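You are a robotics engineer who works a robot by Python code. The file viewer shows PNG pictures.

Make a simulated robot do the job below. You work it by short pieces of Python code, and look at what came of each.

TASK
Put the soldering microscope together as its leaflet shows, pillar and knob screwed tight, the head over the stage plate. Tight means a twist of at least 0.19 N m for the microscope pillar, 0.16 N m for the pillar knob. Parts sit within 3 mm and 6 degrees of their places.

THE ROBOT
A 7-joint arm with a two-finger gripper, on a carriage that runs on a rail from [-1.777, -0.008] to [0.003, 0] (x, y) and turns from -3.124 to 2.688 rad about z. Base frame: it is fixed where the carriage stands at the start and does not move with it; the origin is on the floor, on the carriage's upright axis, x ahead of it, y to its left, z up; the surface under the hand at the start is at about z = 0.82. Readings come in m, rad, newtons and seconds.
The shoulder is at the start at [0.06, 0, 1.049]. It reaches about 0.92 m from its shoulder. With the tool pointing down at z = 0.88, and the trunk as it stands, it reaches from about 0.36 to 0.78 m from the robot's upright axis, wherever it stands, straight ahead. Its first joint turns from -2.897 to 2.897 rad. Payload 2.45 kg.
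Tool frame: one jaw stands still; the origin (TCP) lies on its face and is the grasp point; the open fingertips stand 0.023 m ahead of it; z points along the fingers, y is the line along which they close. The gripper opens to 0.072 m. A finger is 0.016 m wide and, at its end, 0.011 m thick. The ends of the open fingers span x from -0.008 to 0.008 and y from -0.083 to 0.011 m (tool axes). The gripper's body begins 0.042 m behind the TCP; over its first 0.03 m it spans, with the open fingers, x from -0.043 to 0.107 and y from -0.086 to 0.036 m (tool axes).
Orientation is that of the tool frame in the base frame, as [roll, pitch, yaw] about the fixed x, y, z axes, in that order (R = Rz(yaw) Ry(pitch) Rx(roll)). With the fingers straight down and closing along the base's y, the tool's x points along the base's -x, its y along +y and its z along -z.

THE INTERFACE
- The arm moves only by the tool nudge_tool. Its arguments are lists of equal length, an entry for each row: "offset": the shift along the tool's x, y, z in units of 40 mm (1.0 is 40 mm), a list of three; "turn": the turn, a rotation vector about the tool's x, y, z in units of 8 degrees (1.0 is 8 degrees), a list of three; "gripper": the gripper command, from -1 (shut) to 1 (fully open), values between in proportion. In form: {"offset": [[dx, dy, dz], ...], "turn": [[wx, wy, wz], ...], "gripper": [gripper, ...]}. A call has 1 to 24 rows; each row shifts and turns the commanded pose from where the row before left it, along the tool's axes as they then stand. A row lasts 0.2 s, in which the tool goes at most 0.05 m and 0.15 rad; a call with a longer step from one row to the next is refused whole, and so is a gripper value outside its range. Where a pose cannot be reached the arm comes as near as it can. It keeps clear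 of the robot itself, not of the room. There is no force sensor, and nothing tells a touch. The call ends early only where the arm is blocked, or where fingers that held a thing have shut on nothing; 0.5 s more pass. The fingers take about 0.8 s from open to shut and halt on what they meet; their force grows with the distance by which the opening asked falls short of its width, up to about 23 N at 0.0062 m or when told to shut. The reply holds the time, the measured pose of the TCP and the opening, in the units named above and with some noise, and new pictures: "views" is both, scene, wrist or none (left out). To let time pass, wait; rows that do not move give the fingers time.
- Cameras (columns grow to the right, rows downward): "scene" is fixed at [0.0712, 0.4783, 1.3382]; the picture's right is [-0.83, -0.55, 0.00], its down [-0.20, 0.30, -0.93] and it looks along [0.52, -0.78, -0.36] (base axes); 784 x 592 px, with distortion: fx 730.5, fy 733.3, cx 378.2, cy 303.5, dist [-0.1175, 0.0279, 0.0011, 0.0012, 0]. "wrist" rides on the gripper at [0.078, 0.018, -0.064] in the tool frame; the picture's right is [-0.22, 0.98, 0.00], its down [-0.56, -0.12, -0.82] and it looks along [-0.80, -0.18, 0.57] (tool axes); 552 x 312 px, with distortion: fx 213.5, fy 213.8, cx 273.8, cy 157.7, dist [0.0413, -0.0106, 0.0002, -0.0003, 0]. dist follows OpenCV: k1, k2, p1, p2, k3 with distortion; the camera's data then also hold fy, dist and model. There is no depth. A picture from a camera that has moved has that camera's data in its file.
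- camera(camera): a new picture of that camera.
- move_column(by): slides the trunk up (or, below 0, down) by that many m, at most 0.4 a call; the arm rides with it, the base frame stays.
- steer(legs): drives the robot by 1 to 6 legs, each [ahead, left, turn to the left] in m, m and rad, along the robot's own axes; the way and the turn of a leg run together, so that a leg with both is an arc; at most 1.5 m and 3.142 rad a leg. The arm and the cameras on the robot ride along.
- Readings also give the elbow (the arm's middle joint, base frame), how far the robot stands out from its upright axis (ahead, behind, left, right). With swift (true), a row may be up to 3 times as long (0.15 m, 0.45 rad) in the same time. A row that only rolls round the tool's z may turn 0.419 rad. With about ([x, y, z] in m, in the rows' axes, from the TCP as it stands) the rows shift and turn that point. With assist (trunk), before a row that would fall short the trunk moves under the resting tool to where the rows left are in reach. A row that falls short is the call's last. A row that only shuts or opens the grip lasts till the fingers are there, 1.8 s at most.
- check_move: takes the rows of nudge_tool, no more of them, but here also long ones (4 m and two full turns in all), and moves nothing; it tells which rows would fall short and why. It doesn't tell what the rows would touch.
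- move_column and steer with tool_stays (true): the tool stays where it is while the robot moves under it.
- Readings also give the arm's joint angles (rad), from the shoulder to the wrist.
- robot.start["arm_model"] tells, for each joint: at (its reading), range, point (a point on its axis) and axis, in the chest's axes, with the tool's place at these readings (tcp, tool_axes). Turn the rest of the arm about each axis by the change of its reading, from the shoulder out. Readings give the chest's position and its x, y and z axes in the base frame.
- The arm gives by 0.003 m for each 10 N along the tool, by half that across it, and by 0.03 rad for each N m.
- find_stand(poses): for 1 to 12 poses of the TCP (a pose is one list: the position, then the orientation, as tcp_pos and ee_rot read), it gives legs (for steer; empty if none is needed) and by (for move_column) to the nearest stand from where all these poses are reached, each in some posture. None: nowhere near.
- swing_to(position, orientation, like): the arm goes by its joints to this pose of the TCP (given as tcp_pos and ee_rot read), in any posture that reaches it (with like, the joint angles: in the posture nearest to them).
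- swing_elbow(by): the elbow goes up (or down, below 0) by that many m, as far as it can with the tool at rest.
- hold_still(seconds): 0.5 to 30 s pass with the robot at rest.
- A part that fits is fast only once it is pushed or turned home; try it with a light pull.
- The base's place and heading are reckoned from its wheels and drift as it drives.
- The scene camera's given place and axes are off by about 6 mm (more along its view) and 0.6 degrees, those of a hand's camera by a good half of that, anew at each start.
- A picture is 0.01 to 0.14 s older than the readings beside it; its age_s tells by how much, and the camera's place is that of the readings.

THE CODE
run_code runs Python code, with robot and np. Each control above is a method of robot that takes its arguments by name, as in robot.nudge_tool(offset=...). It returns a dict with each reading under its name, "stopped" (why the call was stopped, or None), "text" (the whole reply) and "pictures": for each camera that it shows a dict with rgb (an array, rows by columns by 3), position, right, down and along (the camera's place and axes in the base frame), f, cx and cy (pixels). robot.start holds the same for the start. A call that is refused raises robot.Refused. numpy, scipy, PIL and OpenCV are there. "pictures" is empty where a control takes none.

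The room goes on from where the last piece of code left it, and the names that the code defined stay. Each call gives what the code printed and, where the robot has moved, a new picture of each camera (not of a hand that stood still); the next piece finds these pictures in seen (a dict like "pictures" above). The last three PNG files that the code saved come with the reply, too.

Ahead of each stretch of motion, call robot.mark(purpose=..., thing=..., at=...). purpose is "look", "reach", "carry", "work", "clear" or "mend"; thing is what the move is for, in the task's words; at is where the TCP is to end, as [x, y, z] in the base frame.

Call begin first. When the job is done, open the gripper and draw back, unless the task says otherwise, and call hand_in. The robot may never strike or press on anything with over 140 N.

Request:
begin()

```text
The code runs in /workdir/runs/start0.
clock: 0.0
tcp_pos: [0.1348, -0.4548, 1.146]
ee_rot: [-3.141, 0.001, 3.141]
opening: 0.072
joint angles: [1.375, 0.283, -0.042, 1.716, -0.367, 1.349, -1.801]
elbow: [0.0861, -0.1484, 1.4278]
trunk travel left (down, up): [-0.532, 0.058]
robot x, y, heading: [0.0006, 0.0023, -0.002]
stands out: [0.218, 1.988, 0.219, 0.541]
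chest position: [-0.0004, -0.0005, 1.0496]
chest axes: [[1.0, 0.0, 0.0], [0.0, 1.0, 0.0], [0.0, 0.0, 1.0]]
at 0 s; pictures: scene, wrist
```

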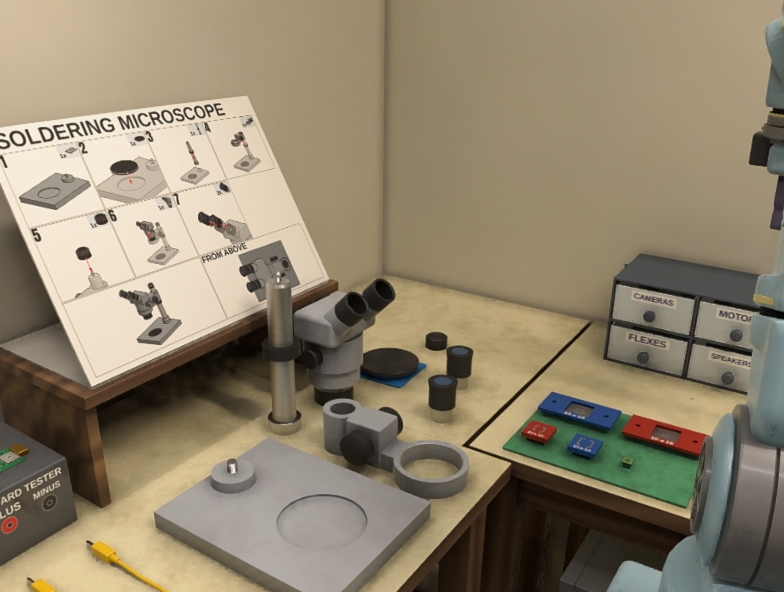

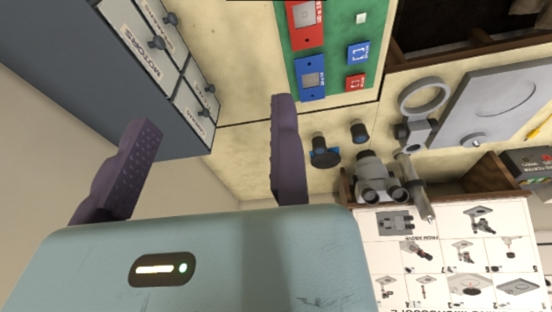

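```python
from PIL import Image
import cv2
print(robot.start.keys())
print(robot.start['arm_model'])
p=robot.start['pictures']
for k in p: print(k,{a:b for a,b in p[k].items() if a!='rgb'})
def crop(rgb,box,s,name):
    im=Image.fromarray(rgb).crop(box); im=im.resize((int(im.width*s),int(im.height*s)),Image.LANCZOS); im.save(name)
ims=[robot.camera(camera='scene')['pictures']['scene']['rgb'].astype(float) for i in range(8)]
sc0=np.mean(ims,0).astype(np.uint8)
crop(sc0,(0,90,340,390),4,'a.png')
crop(sc0,(140,260,520,592),3.5,'b.png')
ims=[robot.camera(camera='wrist')['pictures']['wrist']['rgb'].astype(float) for i in range(8)]
wr0=np.mean(ims,0).astype(np.uint8)
crop(wr0,(290,50,552,312),5,'c.png')
```

```text
dict_keys(['stopped', 'text', 'clock', 'tcp_pos', 'ee_rot', 'opening', 'joint angles', 'elbow', 'trunk travel left (down, up)', 'robot x, y, heading', 'stands out', 'chest position', 'chest axes', 'pictures', 'arm_model'])
{'at': [1.3748, 0.28344, -0.04276, 1.71514, -0.36704, 1.34931, -1.80153], 'range': [[-2.86234, 2.86234], [-1.46608, 2.05949], [-2.56563, 2.56563], [0.03491, 2.56563], [-2.86234, 2.86234], [-2.86234, 2.86234], [-3.00197, 3.00197]], 'point': [[0.06, 0.0, -0.1684], [0.06, 0.0, 0.0], [0.0666, -0.0334, 0.1169], [0.0877, -0.1476, 0.379], [0.1046, -0.2566, 0.3708], [0.1345, -0.4549, 0.2795], [0.1345, -0.4549, 0.2095]], 'axis': [[0.0, 0.0, -1.0], [0.9808, 0.1948, 0.0], [0.0545, -0.2742, 0.9601], [0.9879, 0.1544, -0.0119], [0.1357, -0.8998, -0.4146], [0.8431, -0.1985, -0.4998], [0.0004, -0.0002, -1.0]], 'slides': [False, False, False, False, False, False, False], 'tcp': [0.1346, -0.4549, 0.0979], 'tool_axes': [[-1.0, 0.0004, -0.0004], [0.0004, 1.0, -0.0002], [0.0004, -0.0002, -1.0]]}
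scene {'position': array([0.0712, 0.4783, 1.3382]), 'right': array([-0.8324, -0.5542,  0.    ]), 'down': array([-0.1995,  0.2997, -0.9329]), 'along': array([ 0.5171, -0.7766, -0.36  ]), 'f': 730.5, 'cx': 378.2, 'cy': 303.5, 'fy': 733.3, 'dist': array([-0.1175,  0.0279,  0.0011,  0.0012,  0.    ]), 'model': 'radial', 'age_s': 0.02}
wrist {'position': array([ 0.0573, -0.4364,  1.2097]), 'right': array([0.2179, 0.9759, 0.0012]), 'down': array([ 0.5593, -0.1259,  0.8194]), 'along': array([ 0.7998, -0.1779, -0.5733]), 'f': 213.5, 'cx': 273.8, 'cy': 157.7, 'fy': 213.8, 'dist': array([ 0.0413, -0.0106,  0.0002, -0.0003,  0.    ]), 'model': 'radial', 'age_s': 0.033}
at 0 s; pictures: a.png, b.png, c.png
```

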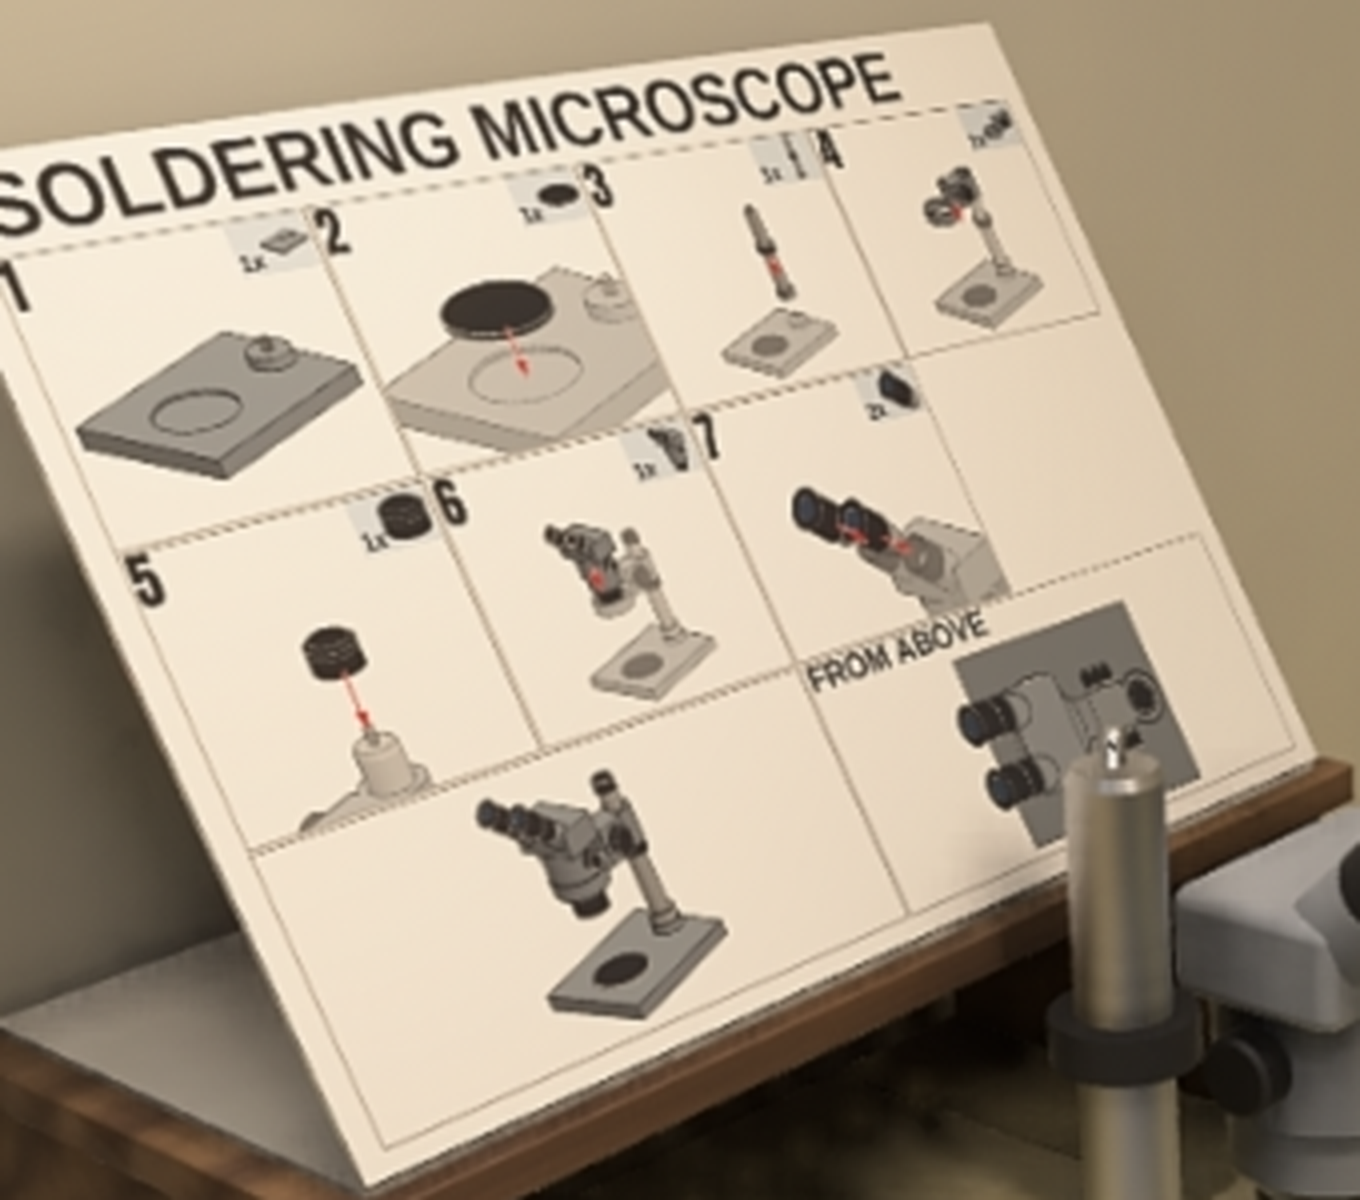

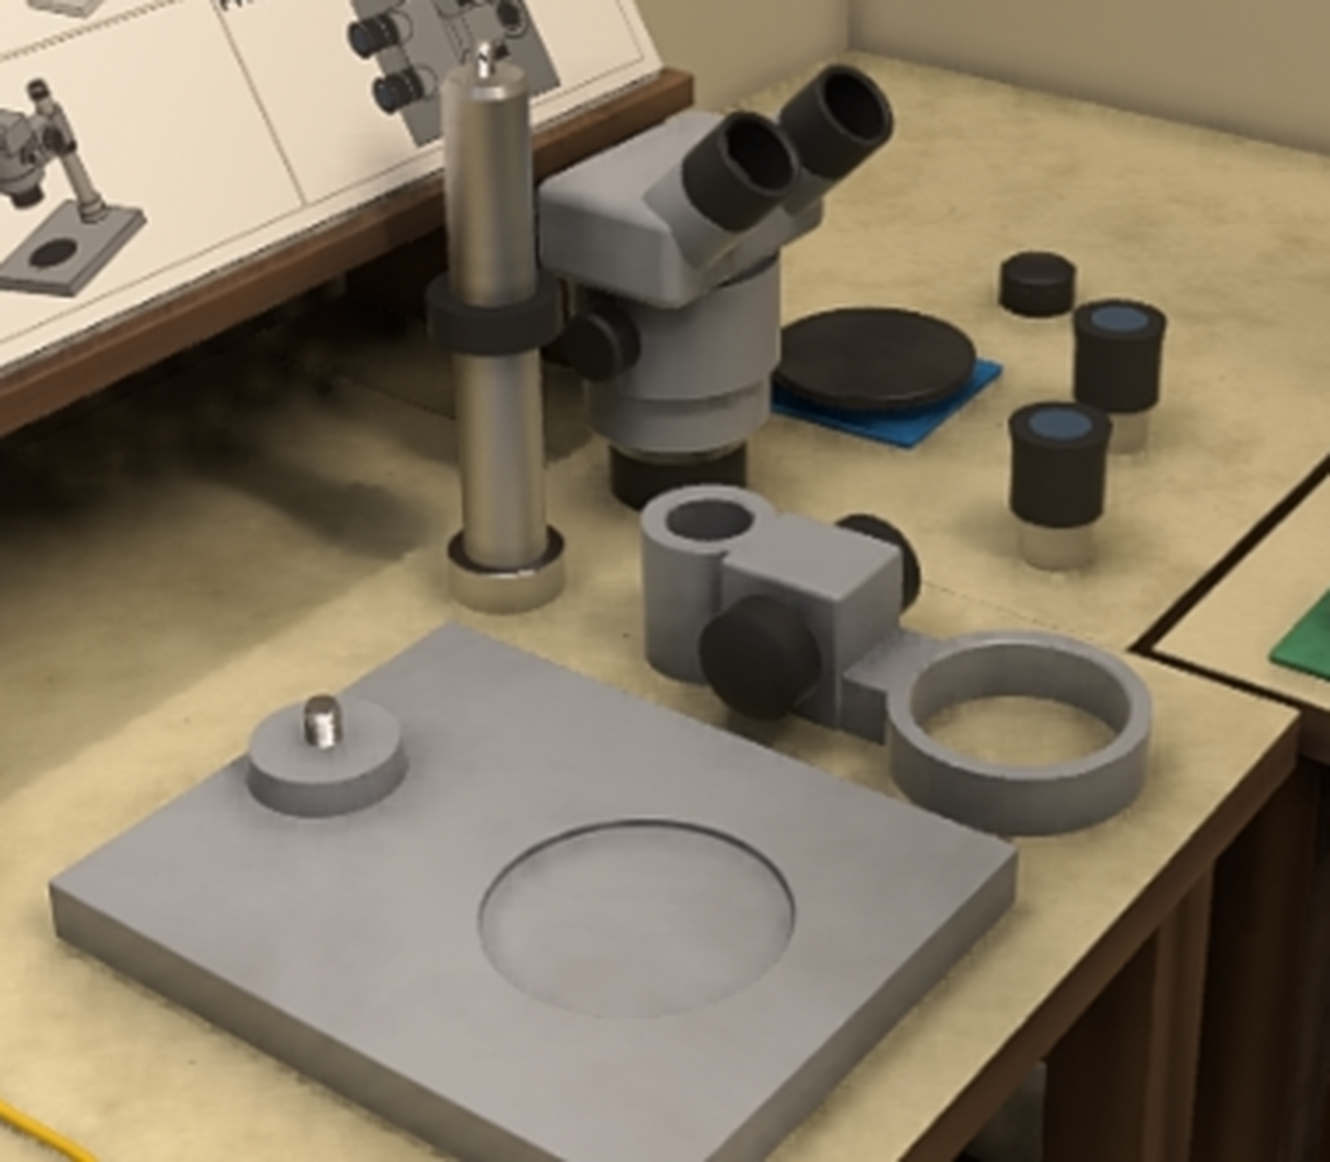

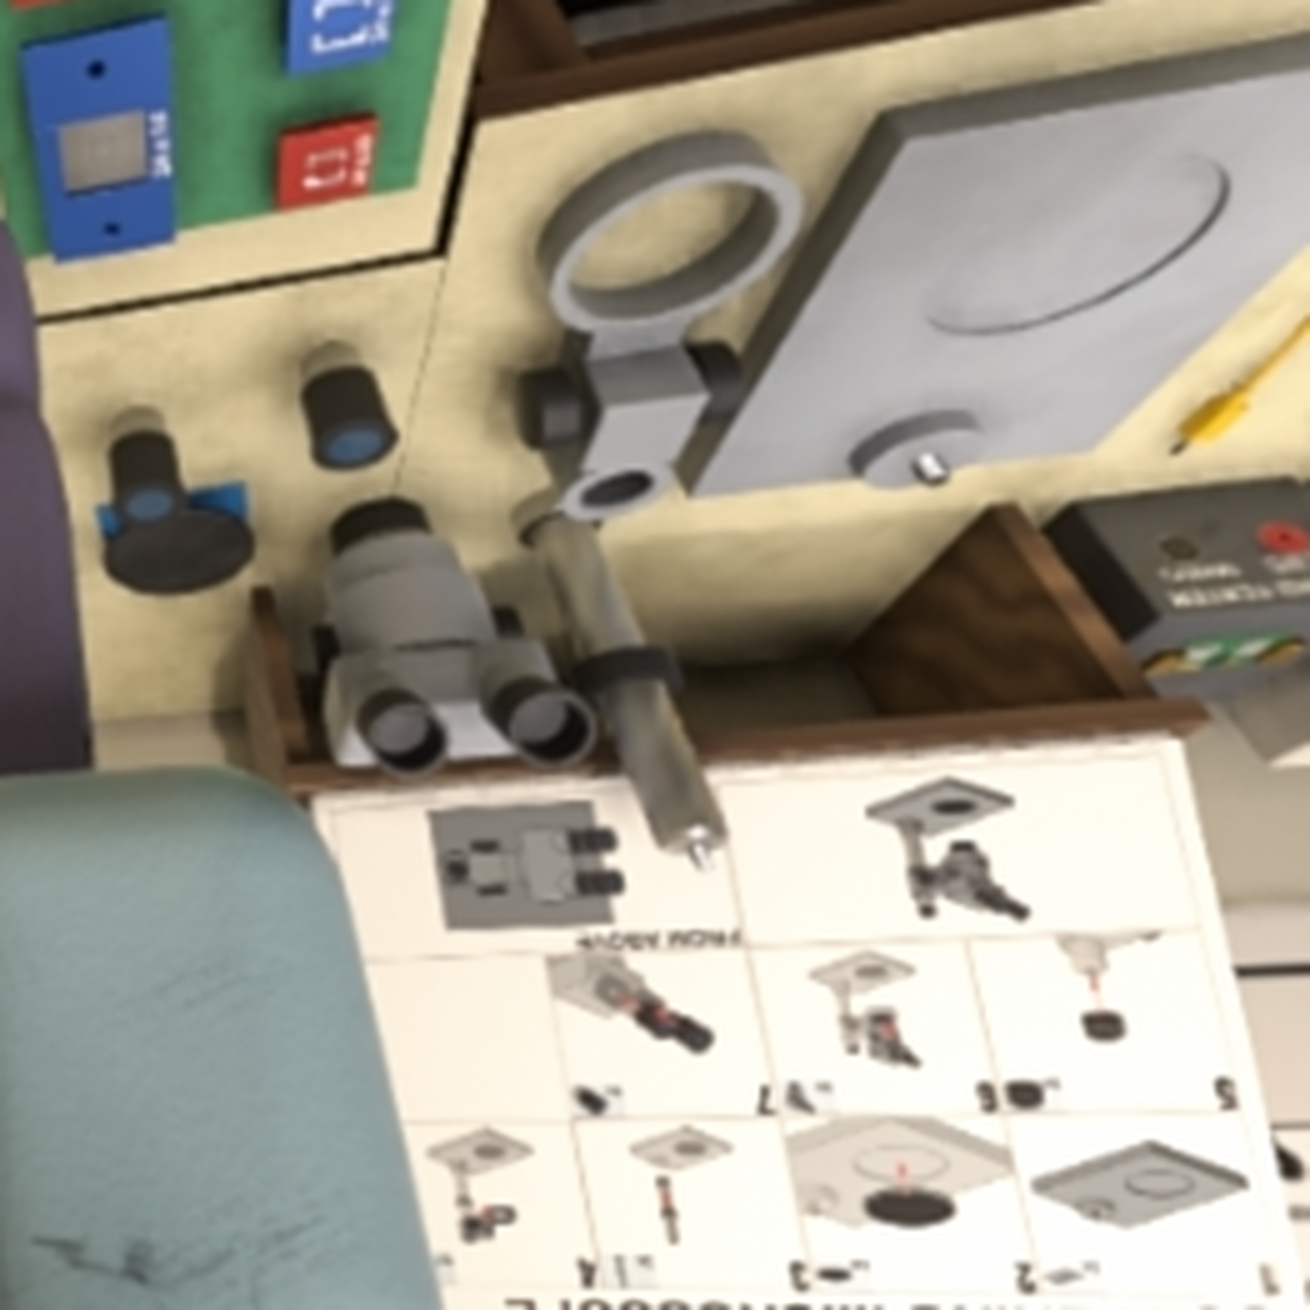

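```python
from scipy.spatial.transform import Rotation as Rot
from scipy.optimize import least_squares
from PIL import ImageDraw
np.set_printoptions(precision=4,suppress=True,linewidth=150)
def grab(name,n=8):
    rs=[robot.camera(camera=name) for i in range(n)]
    ps=[r['pictures'][name] for r in rs]
    c=dict(ps[-1]); c['rgb']=np.mean([q['rgb'].astype(float) for q in ps],0).round().astype(np.uint8)
    for k in ['position','right','down','along']: c[k]=np.mean([q[k] for q in ps],0)
    return c
def KK(c): return np.array([[c['f'],0,c['cx']],[0,c['fy'],c['cy']],[0,0,1.]])
def RR(c):
    M=np.array([c['right'],c['down'],c['along']]); u,s,vt=np.linalg.svd(M); return u@vt
def proj(c,P):
    P=np.atleast_2d(np.array(P,float)); X=(P-c['position'])@RR(c).T
    x=X[:,0]/X[:,2]; y=X[:,1]/X[:,2]; k1,k2,p1,p2,k3=c['dist']; r2=x*x+y*y
    d=1+k1*r2+k2*r2*r2+k3*r2**3
    xd=x*d+2*p1*x*y+p2*(r2+2*x*x); yd=y*d+p1*(r2+2*y*y)+2*p2*x*y
    return np.stack([c['f']*xd+c['cx'],c['fy']*yd+c['cy']],1)
def ray(c,uv):
    n=cv2.undistortPointsIter(np.array([[uv]],float),KK(c),np.array(c['dist'],float),None,None,(cv2.TERM_CRITERIA_COUNT|cv2.TERM_CRITERIA_EPS,50,1e-10))[0,0]
    d=RR(c).T@np.array([n[0],n[1],1]); return d/np.linalg.norm(d)
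def onz(c,uv,z):
    d=ray(c,uv); return c['position']+d*(z-c['position'][2])/d[2]
def tri(obs):
    A=np.zeros((3,3));b=np.zeros(3)
    for c,uv in obs:
        d=ray(c,uv);M=np.eye(3)-np.outer(d,d);A+=M;b+=M@c['position']
    P=np.linalg.solve(A,b)
    return P,[ (proj(c,P)[0]-uv).round(1) for c,uv in obs]
def view(c,box,s,name,curves=(),gamma=1.0,grid=True):
    rgb=c['rgb']
    if gamma!=1: rgb=((rgb/255.)**gamma*255).astype(np.uint8)
    im=Image.fromarray(rgb).crop(box); im=im.resize((int(im.width*s),int(im.height*s)),Image.BICUBIC)
    d=ImageDraw.Draw(im)
    T=lambda p:((p[0]-box[0]+.5)*s,(p[1]-box[1]+.5)*s)
    if grid:
        st=10 if s>=5 else 20
        for u in range((box[0]//st+1)*st,box[2],st):
            x=T((u,0))[0]; d.line([(x,0),(x,8)],fill=(255,0,0)); d.text((x-8,9),str(u),fill=(255,0,0))
            for v in range((box[1]//st+1)*st,box[3],st):
                x,y=T((u,v)); d.rectangle([x-.5,y-.5,x+.5,y+.5],fill=(255,0,0))
        for v in range((box[1]//st+1)*st,box[3],st):
            y=T((0,v))[1]; d.line([(0,y),(8,y)],fill=(255,0,0)); d.text((10,y-5),str(v),fill=(255,0,0))
    for cv in curves:
        q=proj(c,cv)
        for pp in q:
            x,y=T(pp); d.ellipse([x-1,y-1,x+1,y+1],fill=(0,255,0))
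    im.save(name)
r=robot.camera(camera='scene'); print(r.keys(), r['text'])
S0=grab('scene',16); W0=grab('wrist',16)
view(S0,(145,425,305,555),8,'a.png')
view(S0,(265,385,485,592),6,'b.png')
view(S0,(345,310,485,435),9,'c.png',gamma=.7)
```

```text
dict_keys(['stopped', 'text', 'taken', 'pictures']) taken
at 0 s; pictures: a.png, b.png, c.png
```

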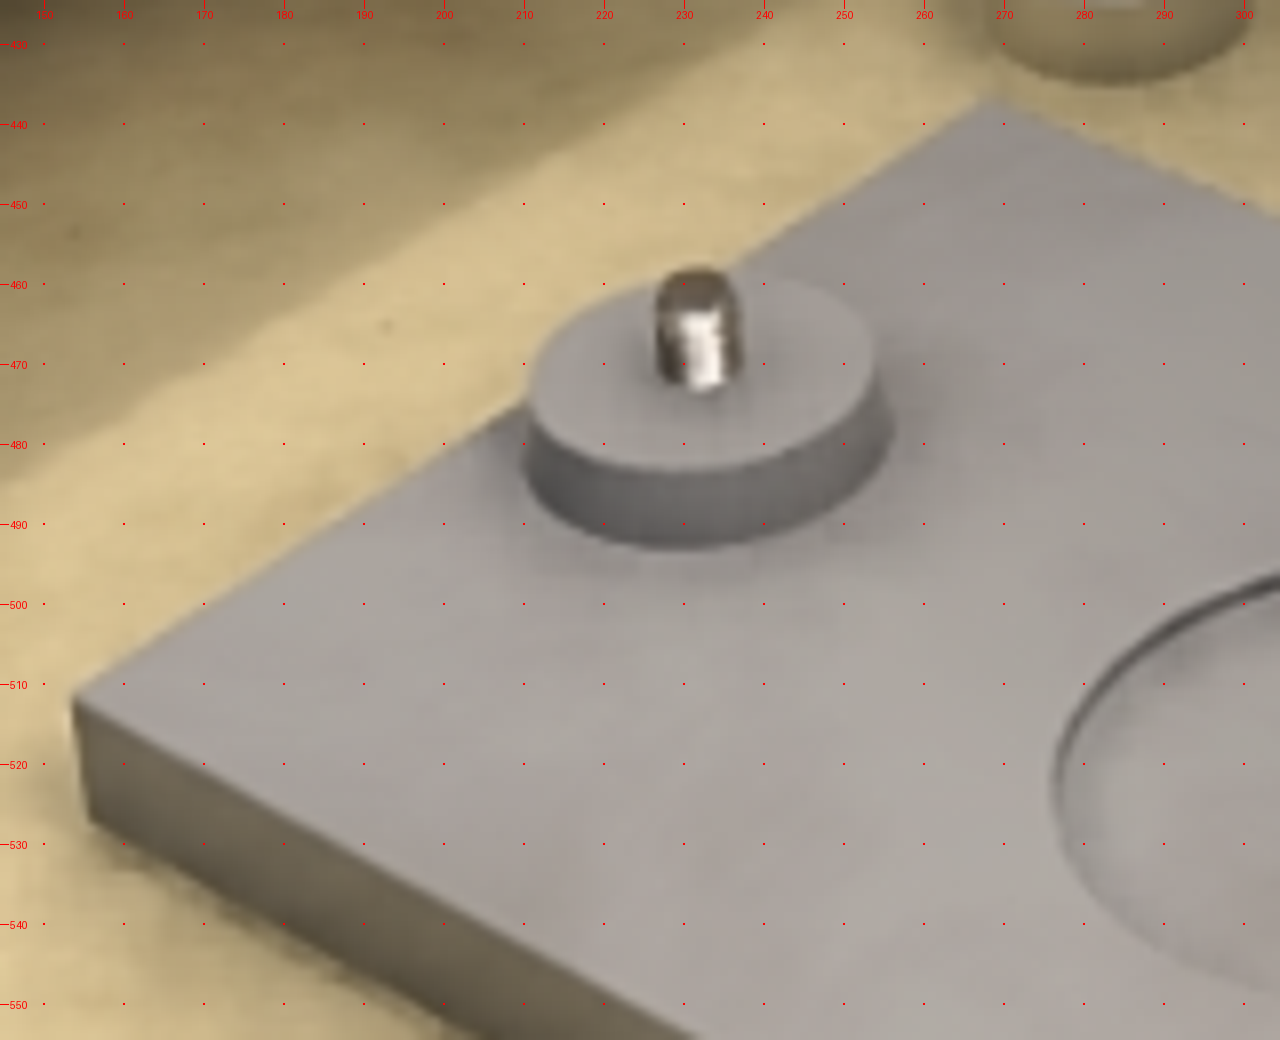

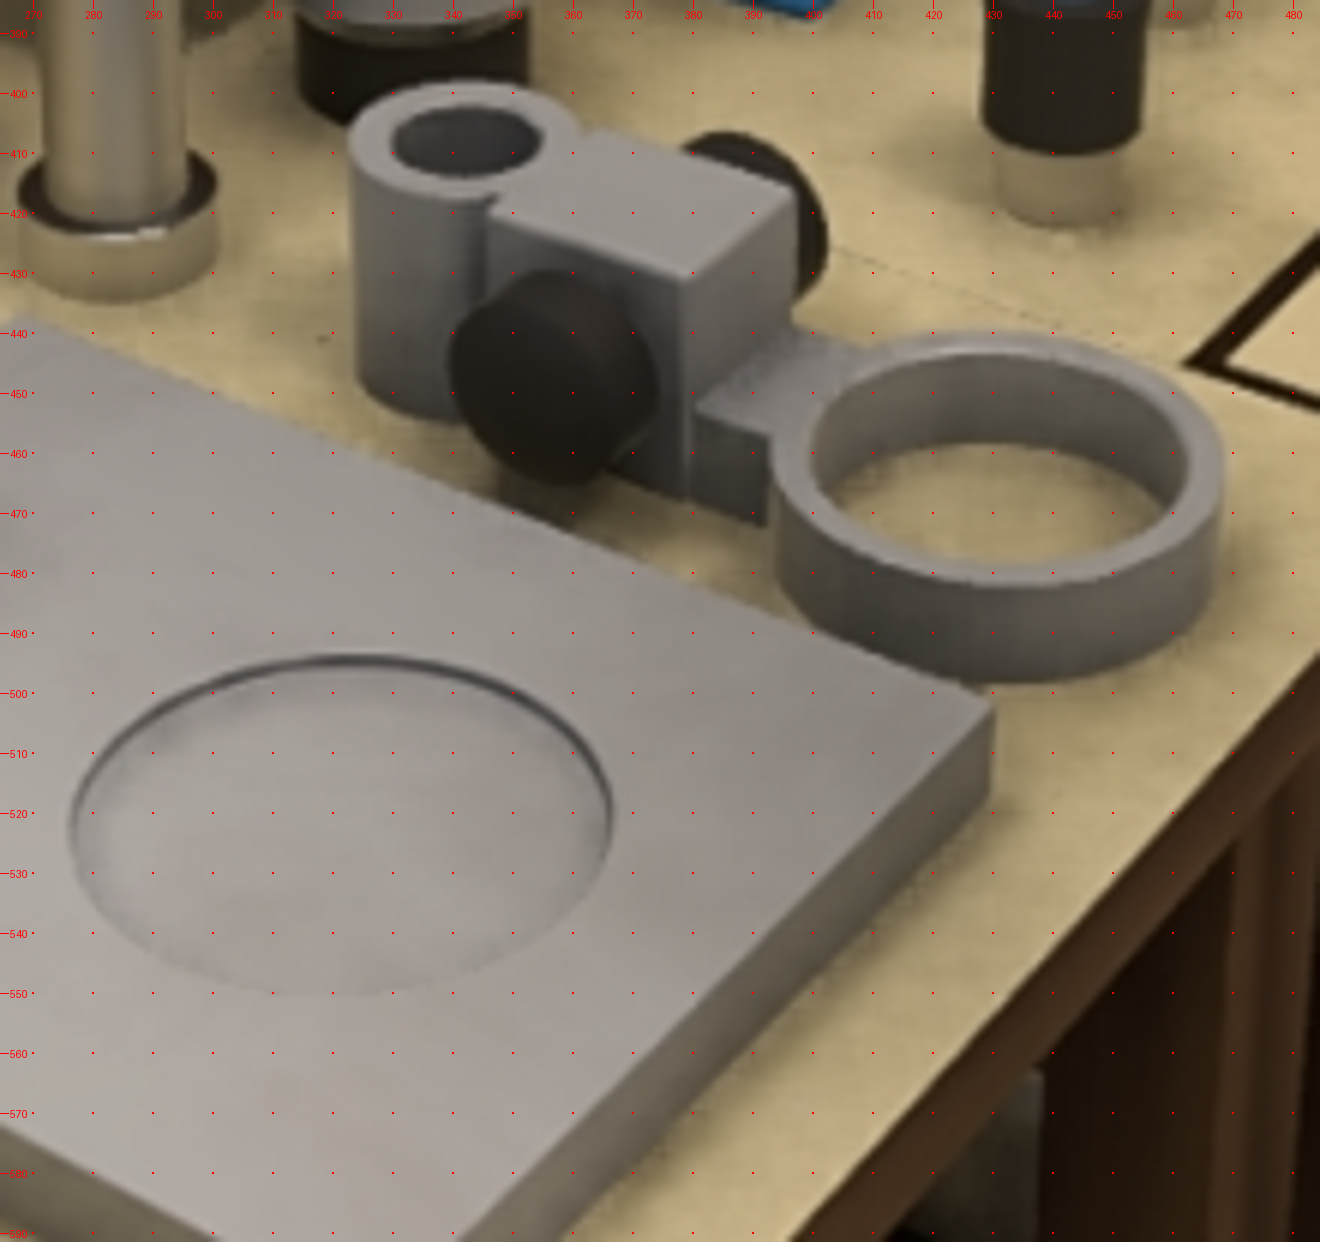

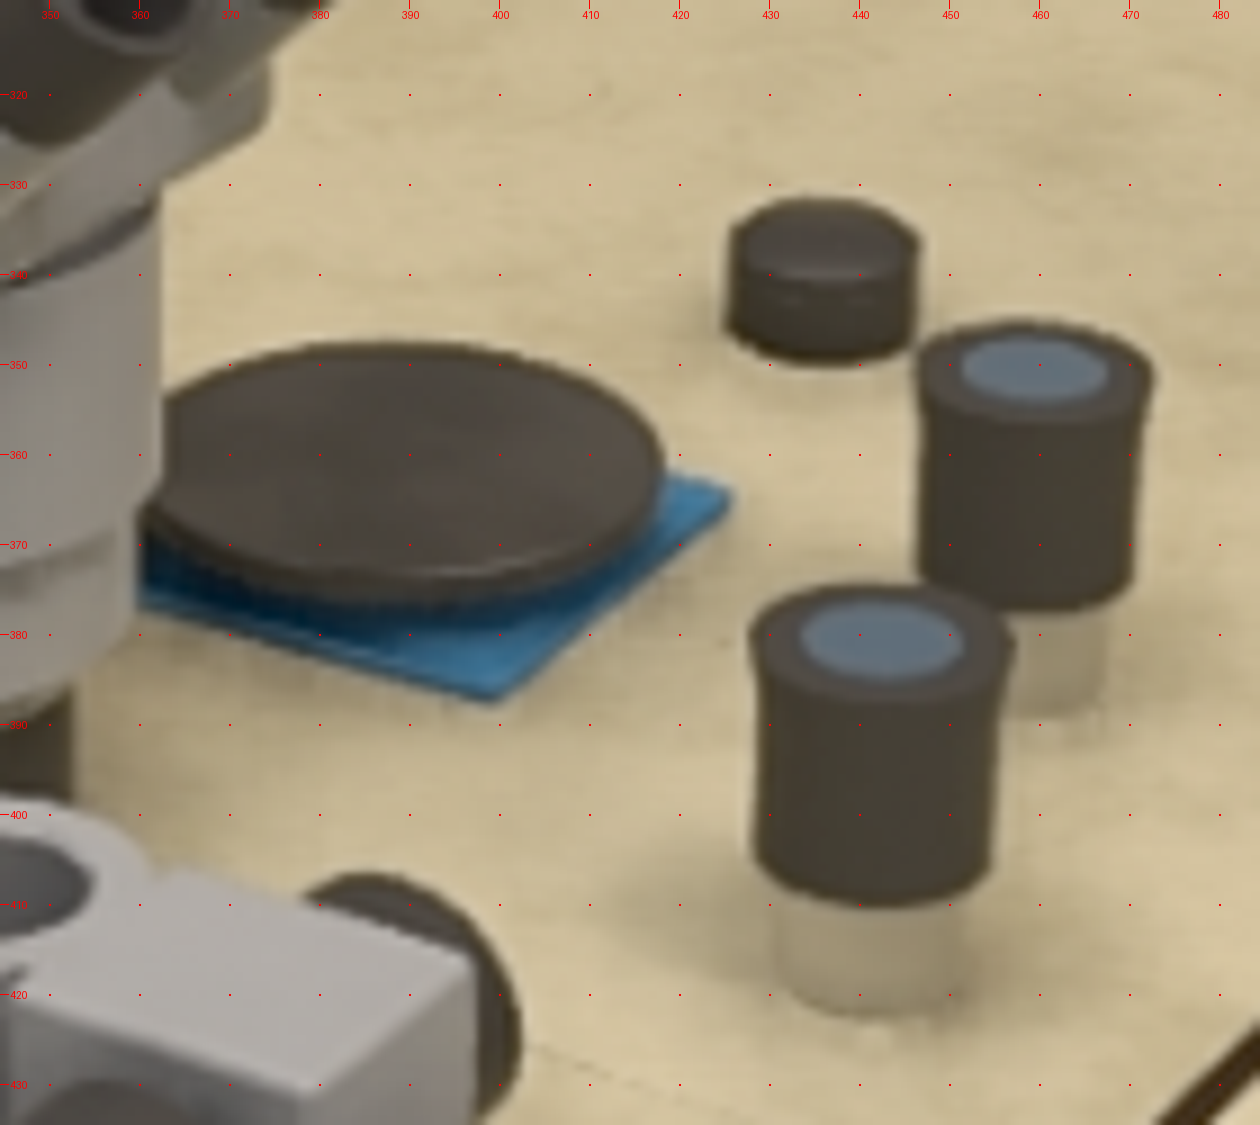

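```python
view(S0,(255,262,405,440),7,'a.png',gamma=.7)
view(W0,(300,105,445,230),9,'b.png',gamma=.8)
view(W0,(380,50,552,160),8,'c.png')
```

```text
at 0 s; pictures: a.png, b.png, c.png
```

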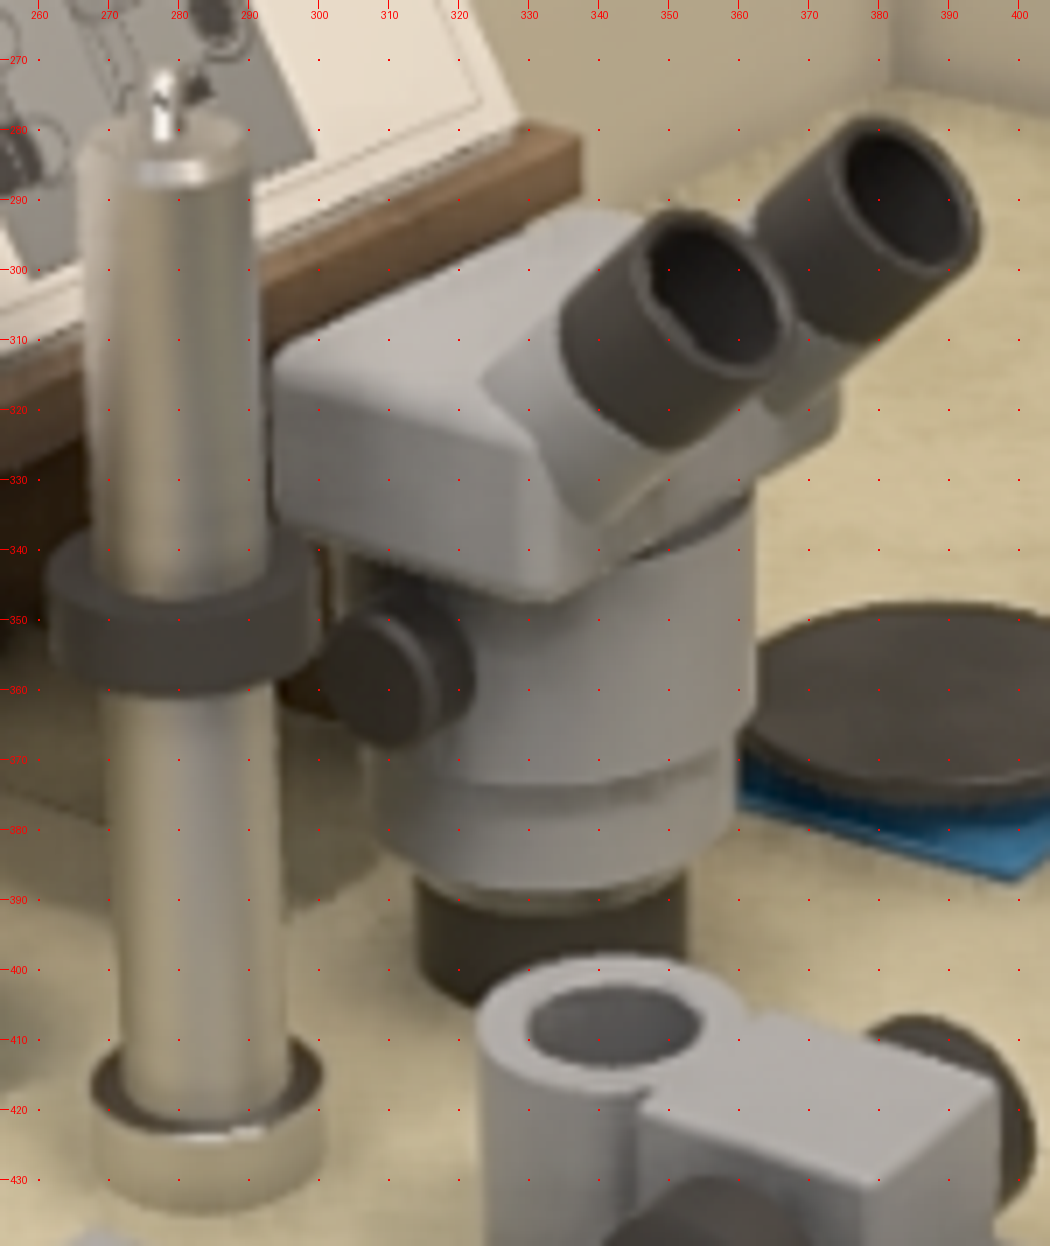

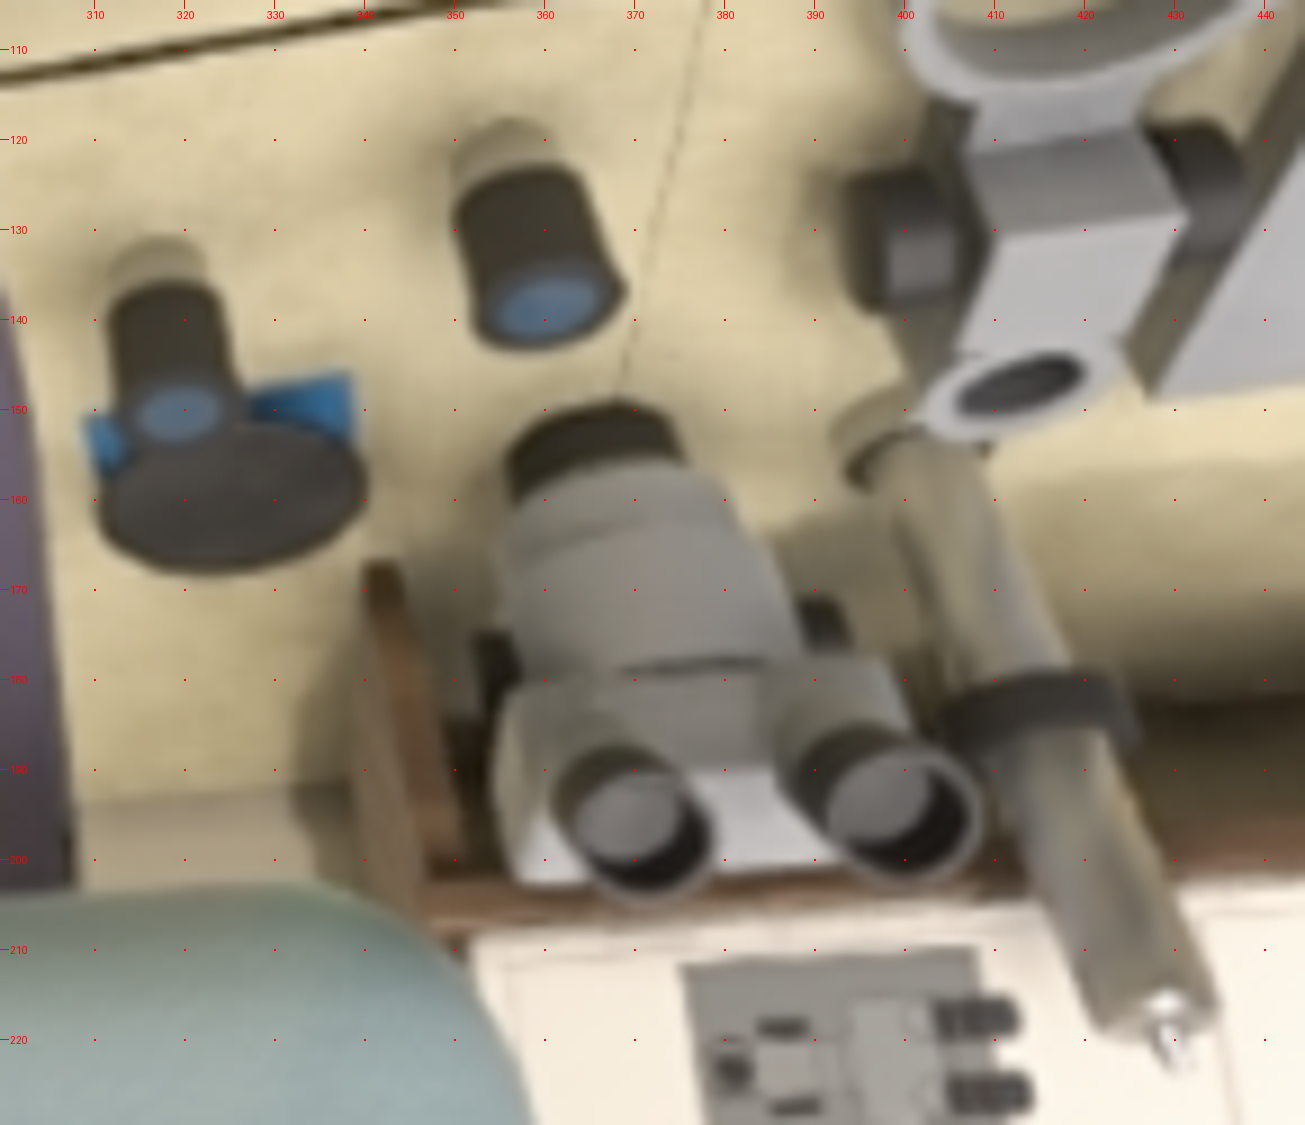

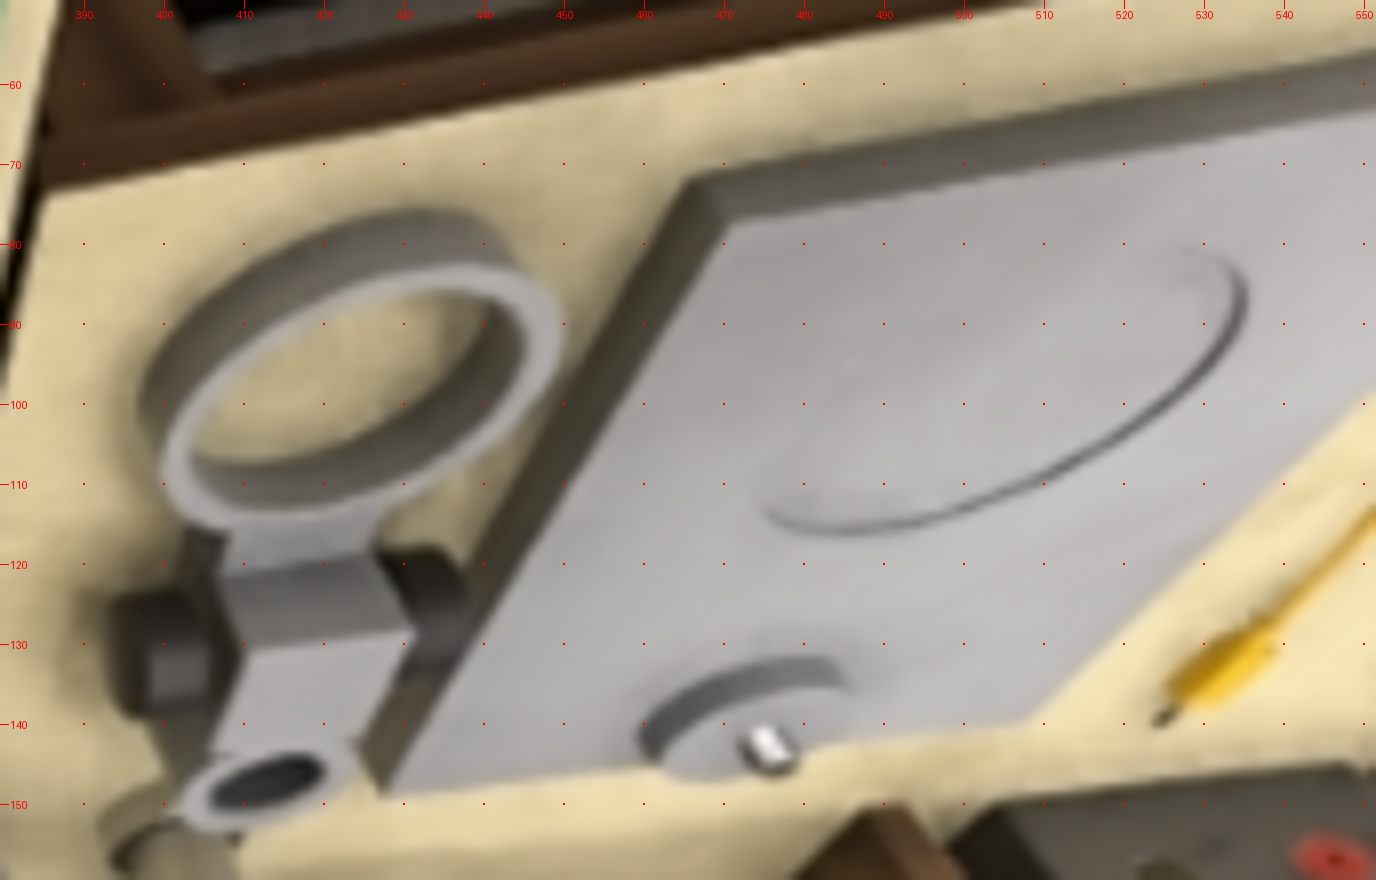

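```python
M0={'baseA':((430.3,502),(470.8,77.6)),'baseAb':((429.6,516.5),(465.8,71.8)),'baseB':((268.3,436.3),(427.2,149.2)),'baseC':((153.5,511),(508,139.7)),
'stud':((231.6,460.7),(476.8,144.6)),'bore':((342.3,408),(412.9,147.3)),'ring':((431,461),(424.7,99.4)),
'ep1':((442.3,380.5),(360.2,138.7)),'ep2':((459.4,350.6),(319.2,150.4)),'plate':((388.5,360.5),(325.2,159.7)),
'tubeL':((356.3,303.5),(399.5,195)),'tubeR':((383.7,290),(370.7,197.2)),'ptop':((278,271.5),(430.2,222.3)),
'blue1':((399.5,386.3),(338.7,146.2)),'blue2':((425.7,364.3),(308.6,151.2)),'blk1':((378.5,430.3),(431.3,128.2)),'blk2':((397,416),(410.2,131)),'tcorner':((511,462.5),(385.3,74))}
for k,(a,b) in M0.items():
    print(k,*tri([(S0,a),(W0,b)]))
```

```text
baseA [ 0.3972 -0.1183  0.838 ] [array([0.8, 1.1]), array([-0.2,  0.8])]
baseAb [ 0.3974 -0.118   0.8184] [array([0.7, 1. ]), array([-0.1,  0.7])]
baseB [ 0.636  -0.1176  0.8393] [array([1.4, 3. ]), array([-0. ,  1.5])]
baseC [0.6369 0.0722 0.8389] [array([1.6, 3.5]), array([-0.1,  1.6])]
stud [ 0.6066 -0.0232  0.8633] [array([1.9, 4.1]), array([-0.,  2.])]
bore [ 0.5662 -0.1842  0.8726] [array([1.1, 2.4]), array([-0. ,  1.3])]
ring [ 0.4351 -0.1867  0.8399] [array([1.2, 1.8]), array([-0.1,  1.2])]
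ep1 [ 0.4948 -0.3192  0.8759] [array([0.8, 1.5]), array([-0.,  1.])]
ep2 [ 0.5203 -0.418   0.8764] [array([0.7, 1.5]), array([0., 1.])]
plate [ 0.6341 -0.3998  0.8349] [array([1.2, 2.7]), array([0. , 1.5])]
tubeL [ 0.5872 -0.2471  0.9906] [array([0.9, 3.1]), array([0.1, 1.8])]
tubeR [ 0.5865 -0.3113  0.9902] [array([0.8, 2.7]), array([0.1, 1.6])]
ptop [ 0.6587 -0.1777  1.0389] [array([1. , 4.6]), array([0.4, 2.5])]
blue1 [ 0.5877 -0.3581  0.8223] [array([1., 2.]), array([0. , 1.1])]
blue2 [ 0.5936 -0.4467  0.8218] [array([0.9, 1.8]), array([0. , 1.1])]
blk1 [ 0.4976 -0.1653  0.8723] [array([1.2, 2.2]), array([-0.1,  1.3])]
blk2 [ 0.498  -0.2082  0.8716] [array([1.1, 2.1]), array([-0. ,  1.3])]
tcorner [ 0.3663 -0.2714  0.8171] [array([0.6, 0.8]), array([-0.1,  0.6])]
at 0 s; pictures: none, as the robot has not moved
```

```python
AM=robot.start['arm_model']
q0=np.array(AM['at']); RNG=np.array(AM['range']); PTS=np.array(AM['point']); AX=np.array(AM['axis']); AX/=np.linalg.norm(AX,axis=1)[:,None]
ST=dict(robot.start)
def fk(q,chest=None,allp=False):
    chest=np.array(ST['chest position']) if chest is None else chest
    R=np.eye(3);t=np.zeros(3);ps=[]
    for i in range(7):
        ps.append(R@PTS[i]+t+chest)
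        Ri=Rot.from_rotvec(AX[i]*(q[i]-q0[i])).as_matrix()
        t=t+R@(PTS[i]-Ri@PTS[i]);R=R@Ri
    p=R@np.array(AM['tcp'])+t+chest;Rt=R@np.array(AM['tool_axes']).T
    return (p,Rt,np.array(ps)) if allp else (p,Rt)
def ik(p,R,qi,chest=None,w=0.003):
    def f(q):
        pp,RRr=fk(q,chest); return np.r_[pp-p,0.3*Rot.from_matrix(RRr@R.T).as_rotvec(),w*(q-qi)]
    s=least_squares(f,np.clip(qi,RNG[:,0]+1e-3,RNG[:,1]-1e-3),bounds=(RNG[:,0],RNG[:,1]))
    return s.x,np.linalg.norm(s.fun[:6])
def Rside(a,t):
    a=np.radians(a);t=np.radians(t)
    z=np.array([np.cos(a)*np.cos(t),np.sin(a)*np.cos(t),-np.sin(t)]);x=np.array([np.sin(a),-np.cos(a),0]);return np.stack([x,np.cross(z,x),z],1)
def eul(R): return Rot.from_matrix(R).as_euler('xyz').tolist()
print('knob',onz(S0,(436,336),0.838))
for n,uv,z in [('shelf leg',(108,507),.82),('corner',(384,275),.82),('shelf end',(337,281),.95),('drawer',(604,359),.82)]: print(n,onz(S0,uv,z))
print(tri([(S0,(328.5,279)),(W0,(351.5,208.7))]),tri([(S0,(92,387)),(W0,(525,197))]))
print('shelf foot',onz(W0,(342,167),.82))
for a in (30,50,70):
  for j7 in (-2.8,2.5):
    R=Rside(a,30);d=np.array([np.cos(np.radians(a)),np.sin(np.radians(a)),0])
    q,e=ik(np.array([.634,-.4,.84])-d*.055,R,np.r_[q0[:6],j7]); print(a,q,e)
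    q2,e=ik(np.array([.476,-.023,.87])-d*.055,R,q); print('  place',q2,e)
view(S0,(350,335,435,395),14,'a.png',gamma=.5,grid=False)
view(W0,(40,70,340,240),4.5,'b.png',gamma=.7)
view(S0,(704,0,784,260),4.5,'c.png',gamma=.7)
```

```text
knob [ 0.6224 -0.5276  0.838 ]
shelf leg [0.7145 0.0799 0.82  ]
corner [ 0.9007 -0.7904  0.82  ]
shelf end [ 0.7392 -0.4056  0.95  ]
drawer [ 0.3617 -0.6352  0.82  ]
(array([ 0.7072, -0.3441,  0.9718]), [array([0.8, 3.5]), array([0.1, 1.9])]) (array([0.7078, 0.0772, 0.9725]), [array([1.2, 4.1]), array([0.3, 1.8])])
shelf foot [ 0.7051 -0.3442  0.82  ]
30 [ 1.446   1.798   1.5963  1.1882 -1.1422  1.0127 -3.002 ] 0.0006217456187842633
  place [ 1.3587  1.3223  0.9975  2.5656  0.0058 -0.6904 -2.7914] 0.010021180383261984
30 [1.1933 1.3125 0.5767 1.1847 0.4594 0.9451 2.3746] 5.505293970797534e-05
  place [ 1.4766  1.5443  1.1722  2.5656  0.4441 -0.7067  2.9687] 0.009989883091526871
50 [ 1.3864  1.9141  1.8803  1.2051 -1.5664  1.3727 -3.002 ] 0.081315176591991
  place [ 1.6114  2.0595  1.5813  2.3905 -2.016   1.0451 -2.0423] 0.00012506182413700394
50 [1.0228 1.5076 0.4606 0.5743 0.0527 1.671  2.2195] 0.00028670255860536586
  place [0.6779 0.8588 0.1092 2.3901 1.4252 1.1475 1.1239] 0.00018566912708469304
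70 [ 1.3654  1.8703  1.8411  1.2687 -1.5688  1.4478 -3.002 ] 0.16911916138866773
  place [ 1.5003  2.0595  1.6828  2.1564 -1.6445  1.2695 -2.6351] 5.6852676175508906e-05
70 [ 0.9082  1.6274  0.3155  0.2149 -0.1771  2.191   1.8853] 0.04890819863434523
  place [0.6493 0.882  0.0944 2.156  0.9293 1.1812 1.3897] 0.00016443251870533872
at 0 s; pictures: a.png, b.png, c.png
```

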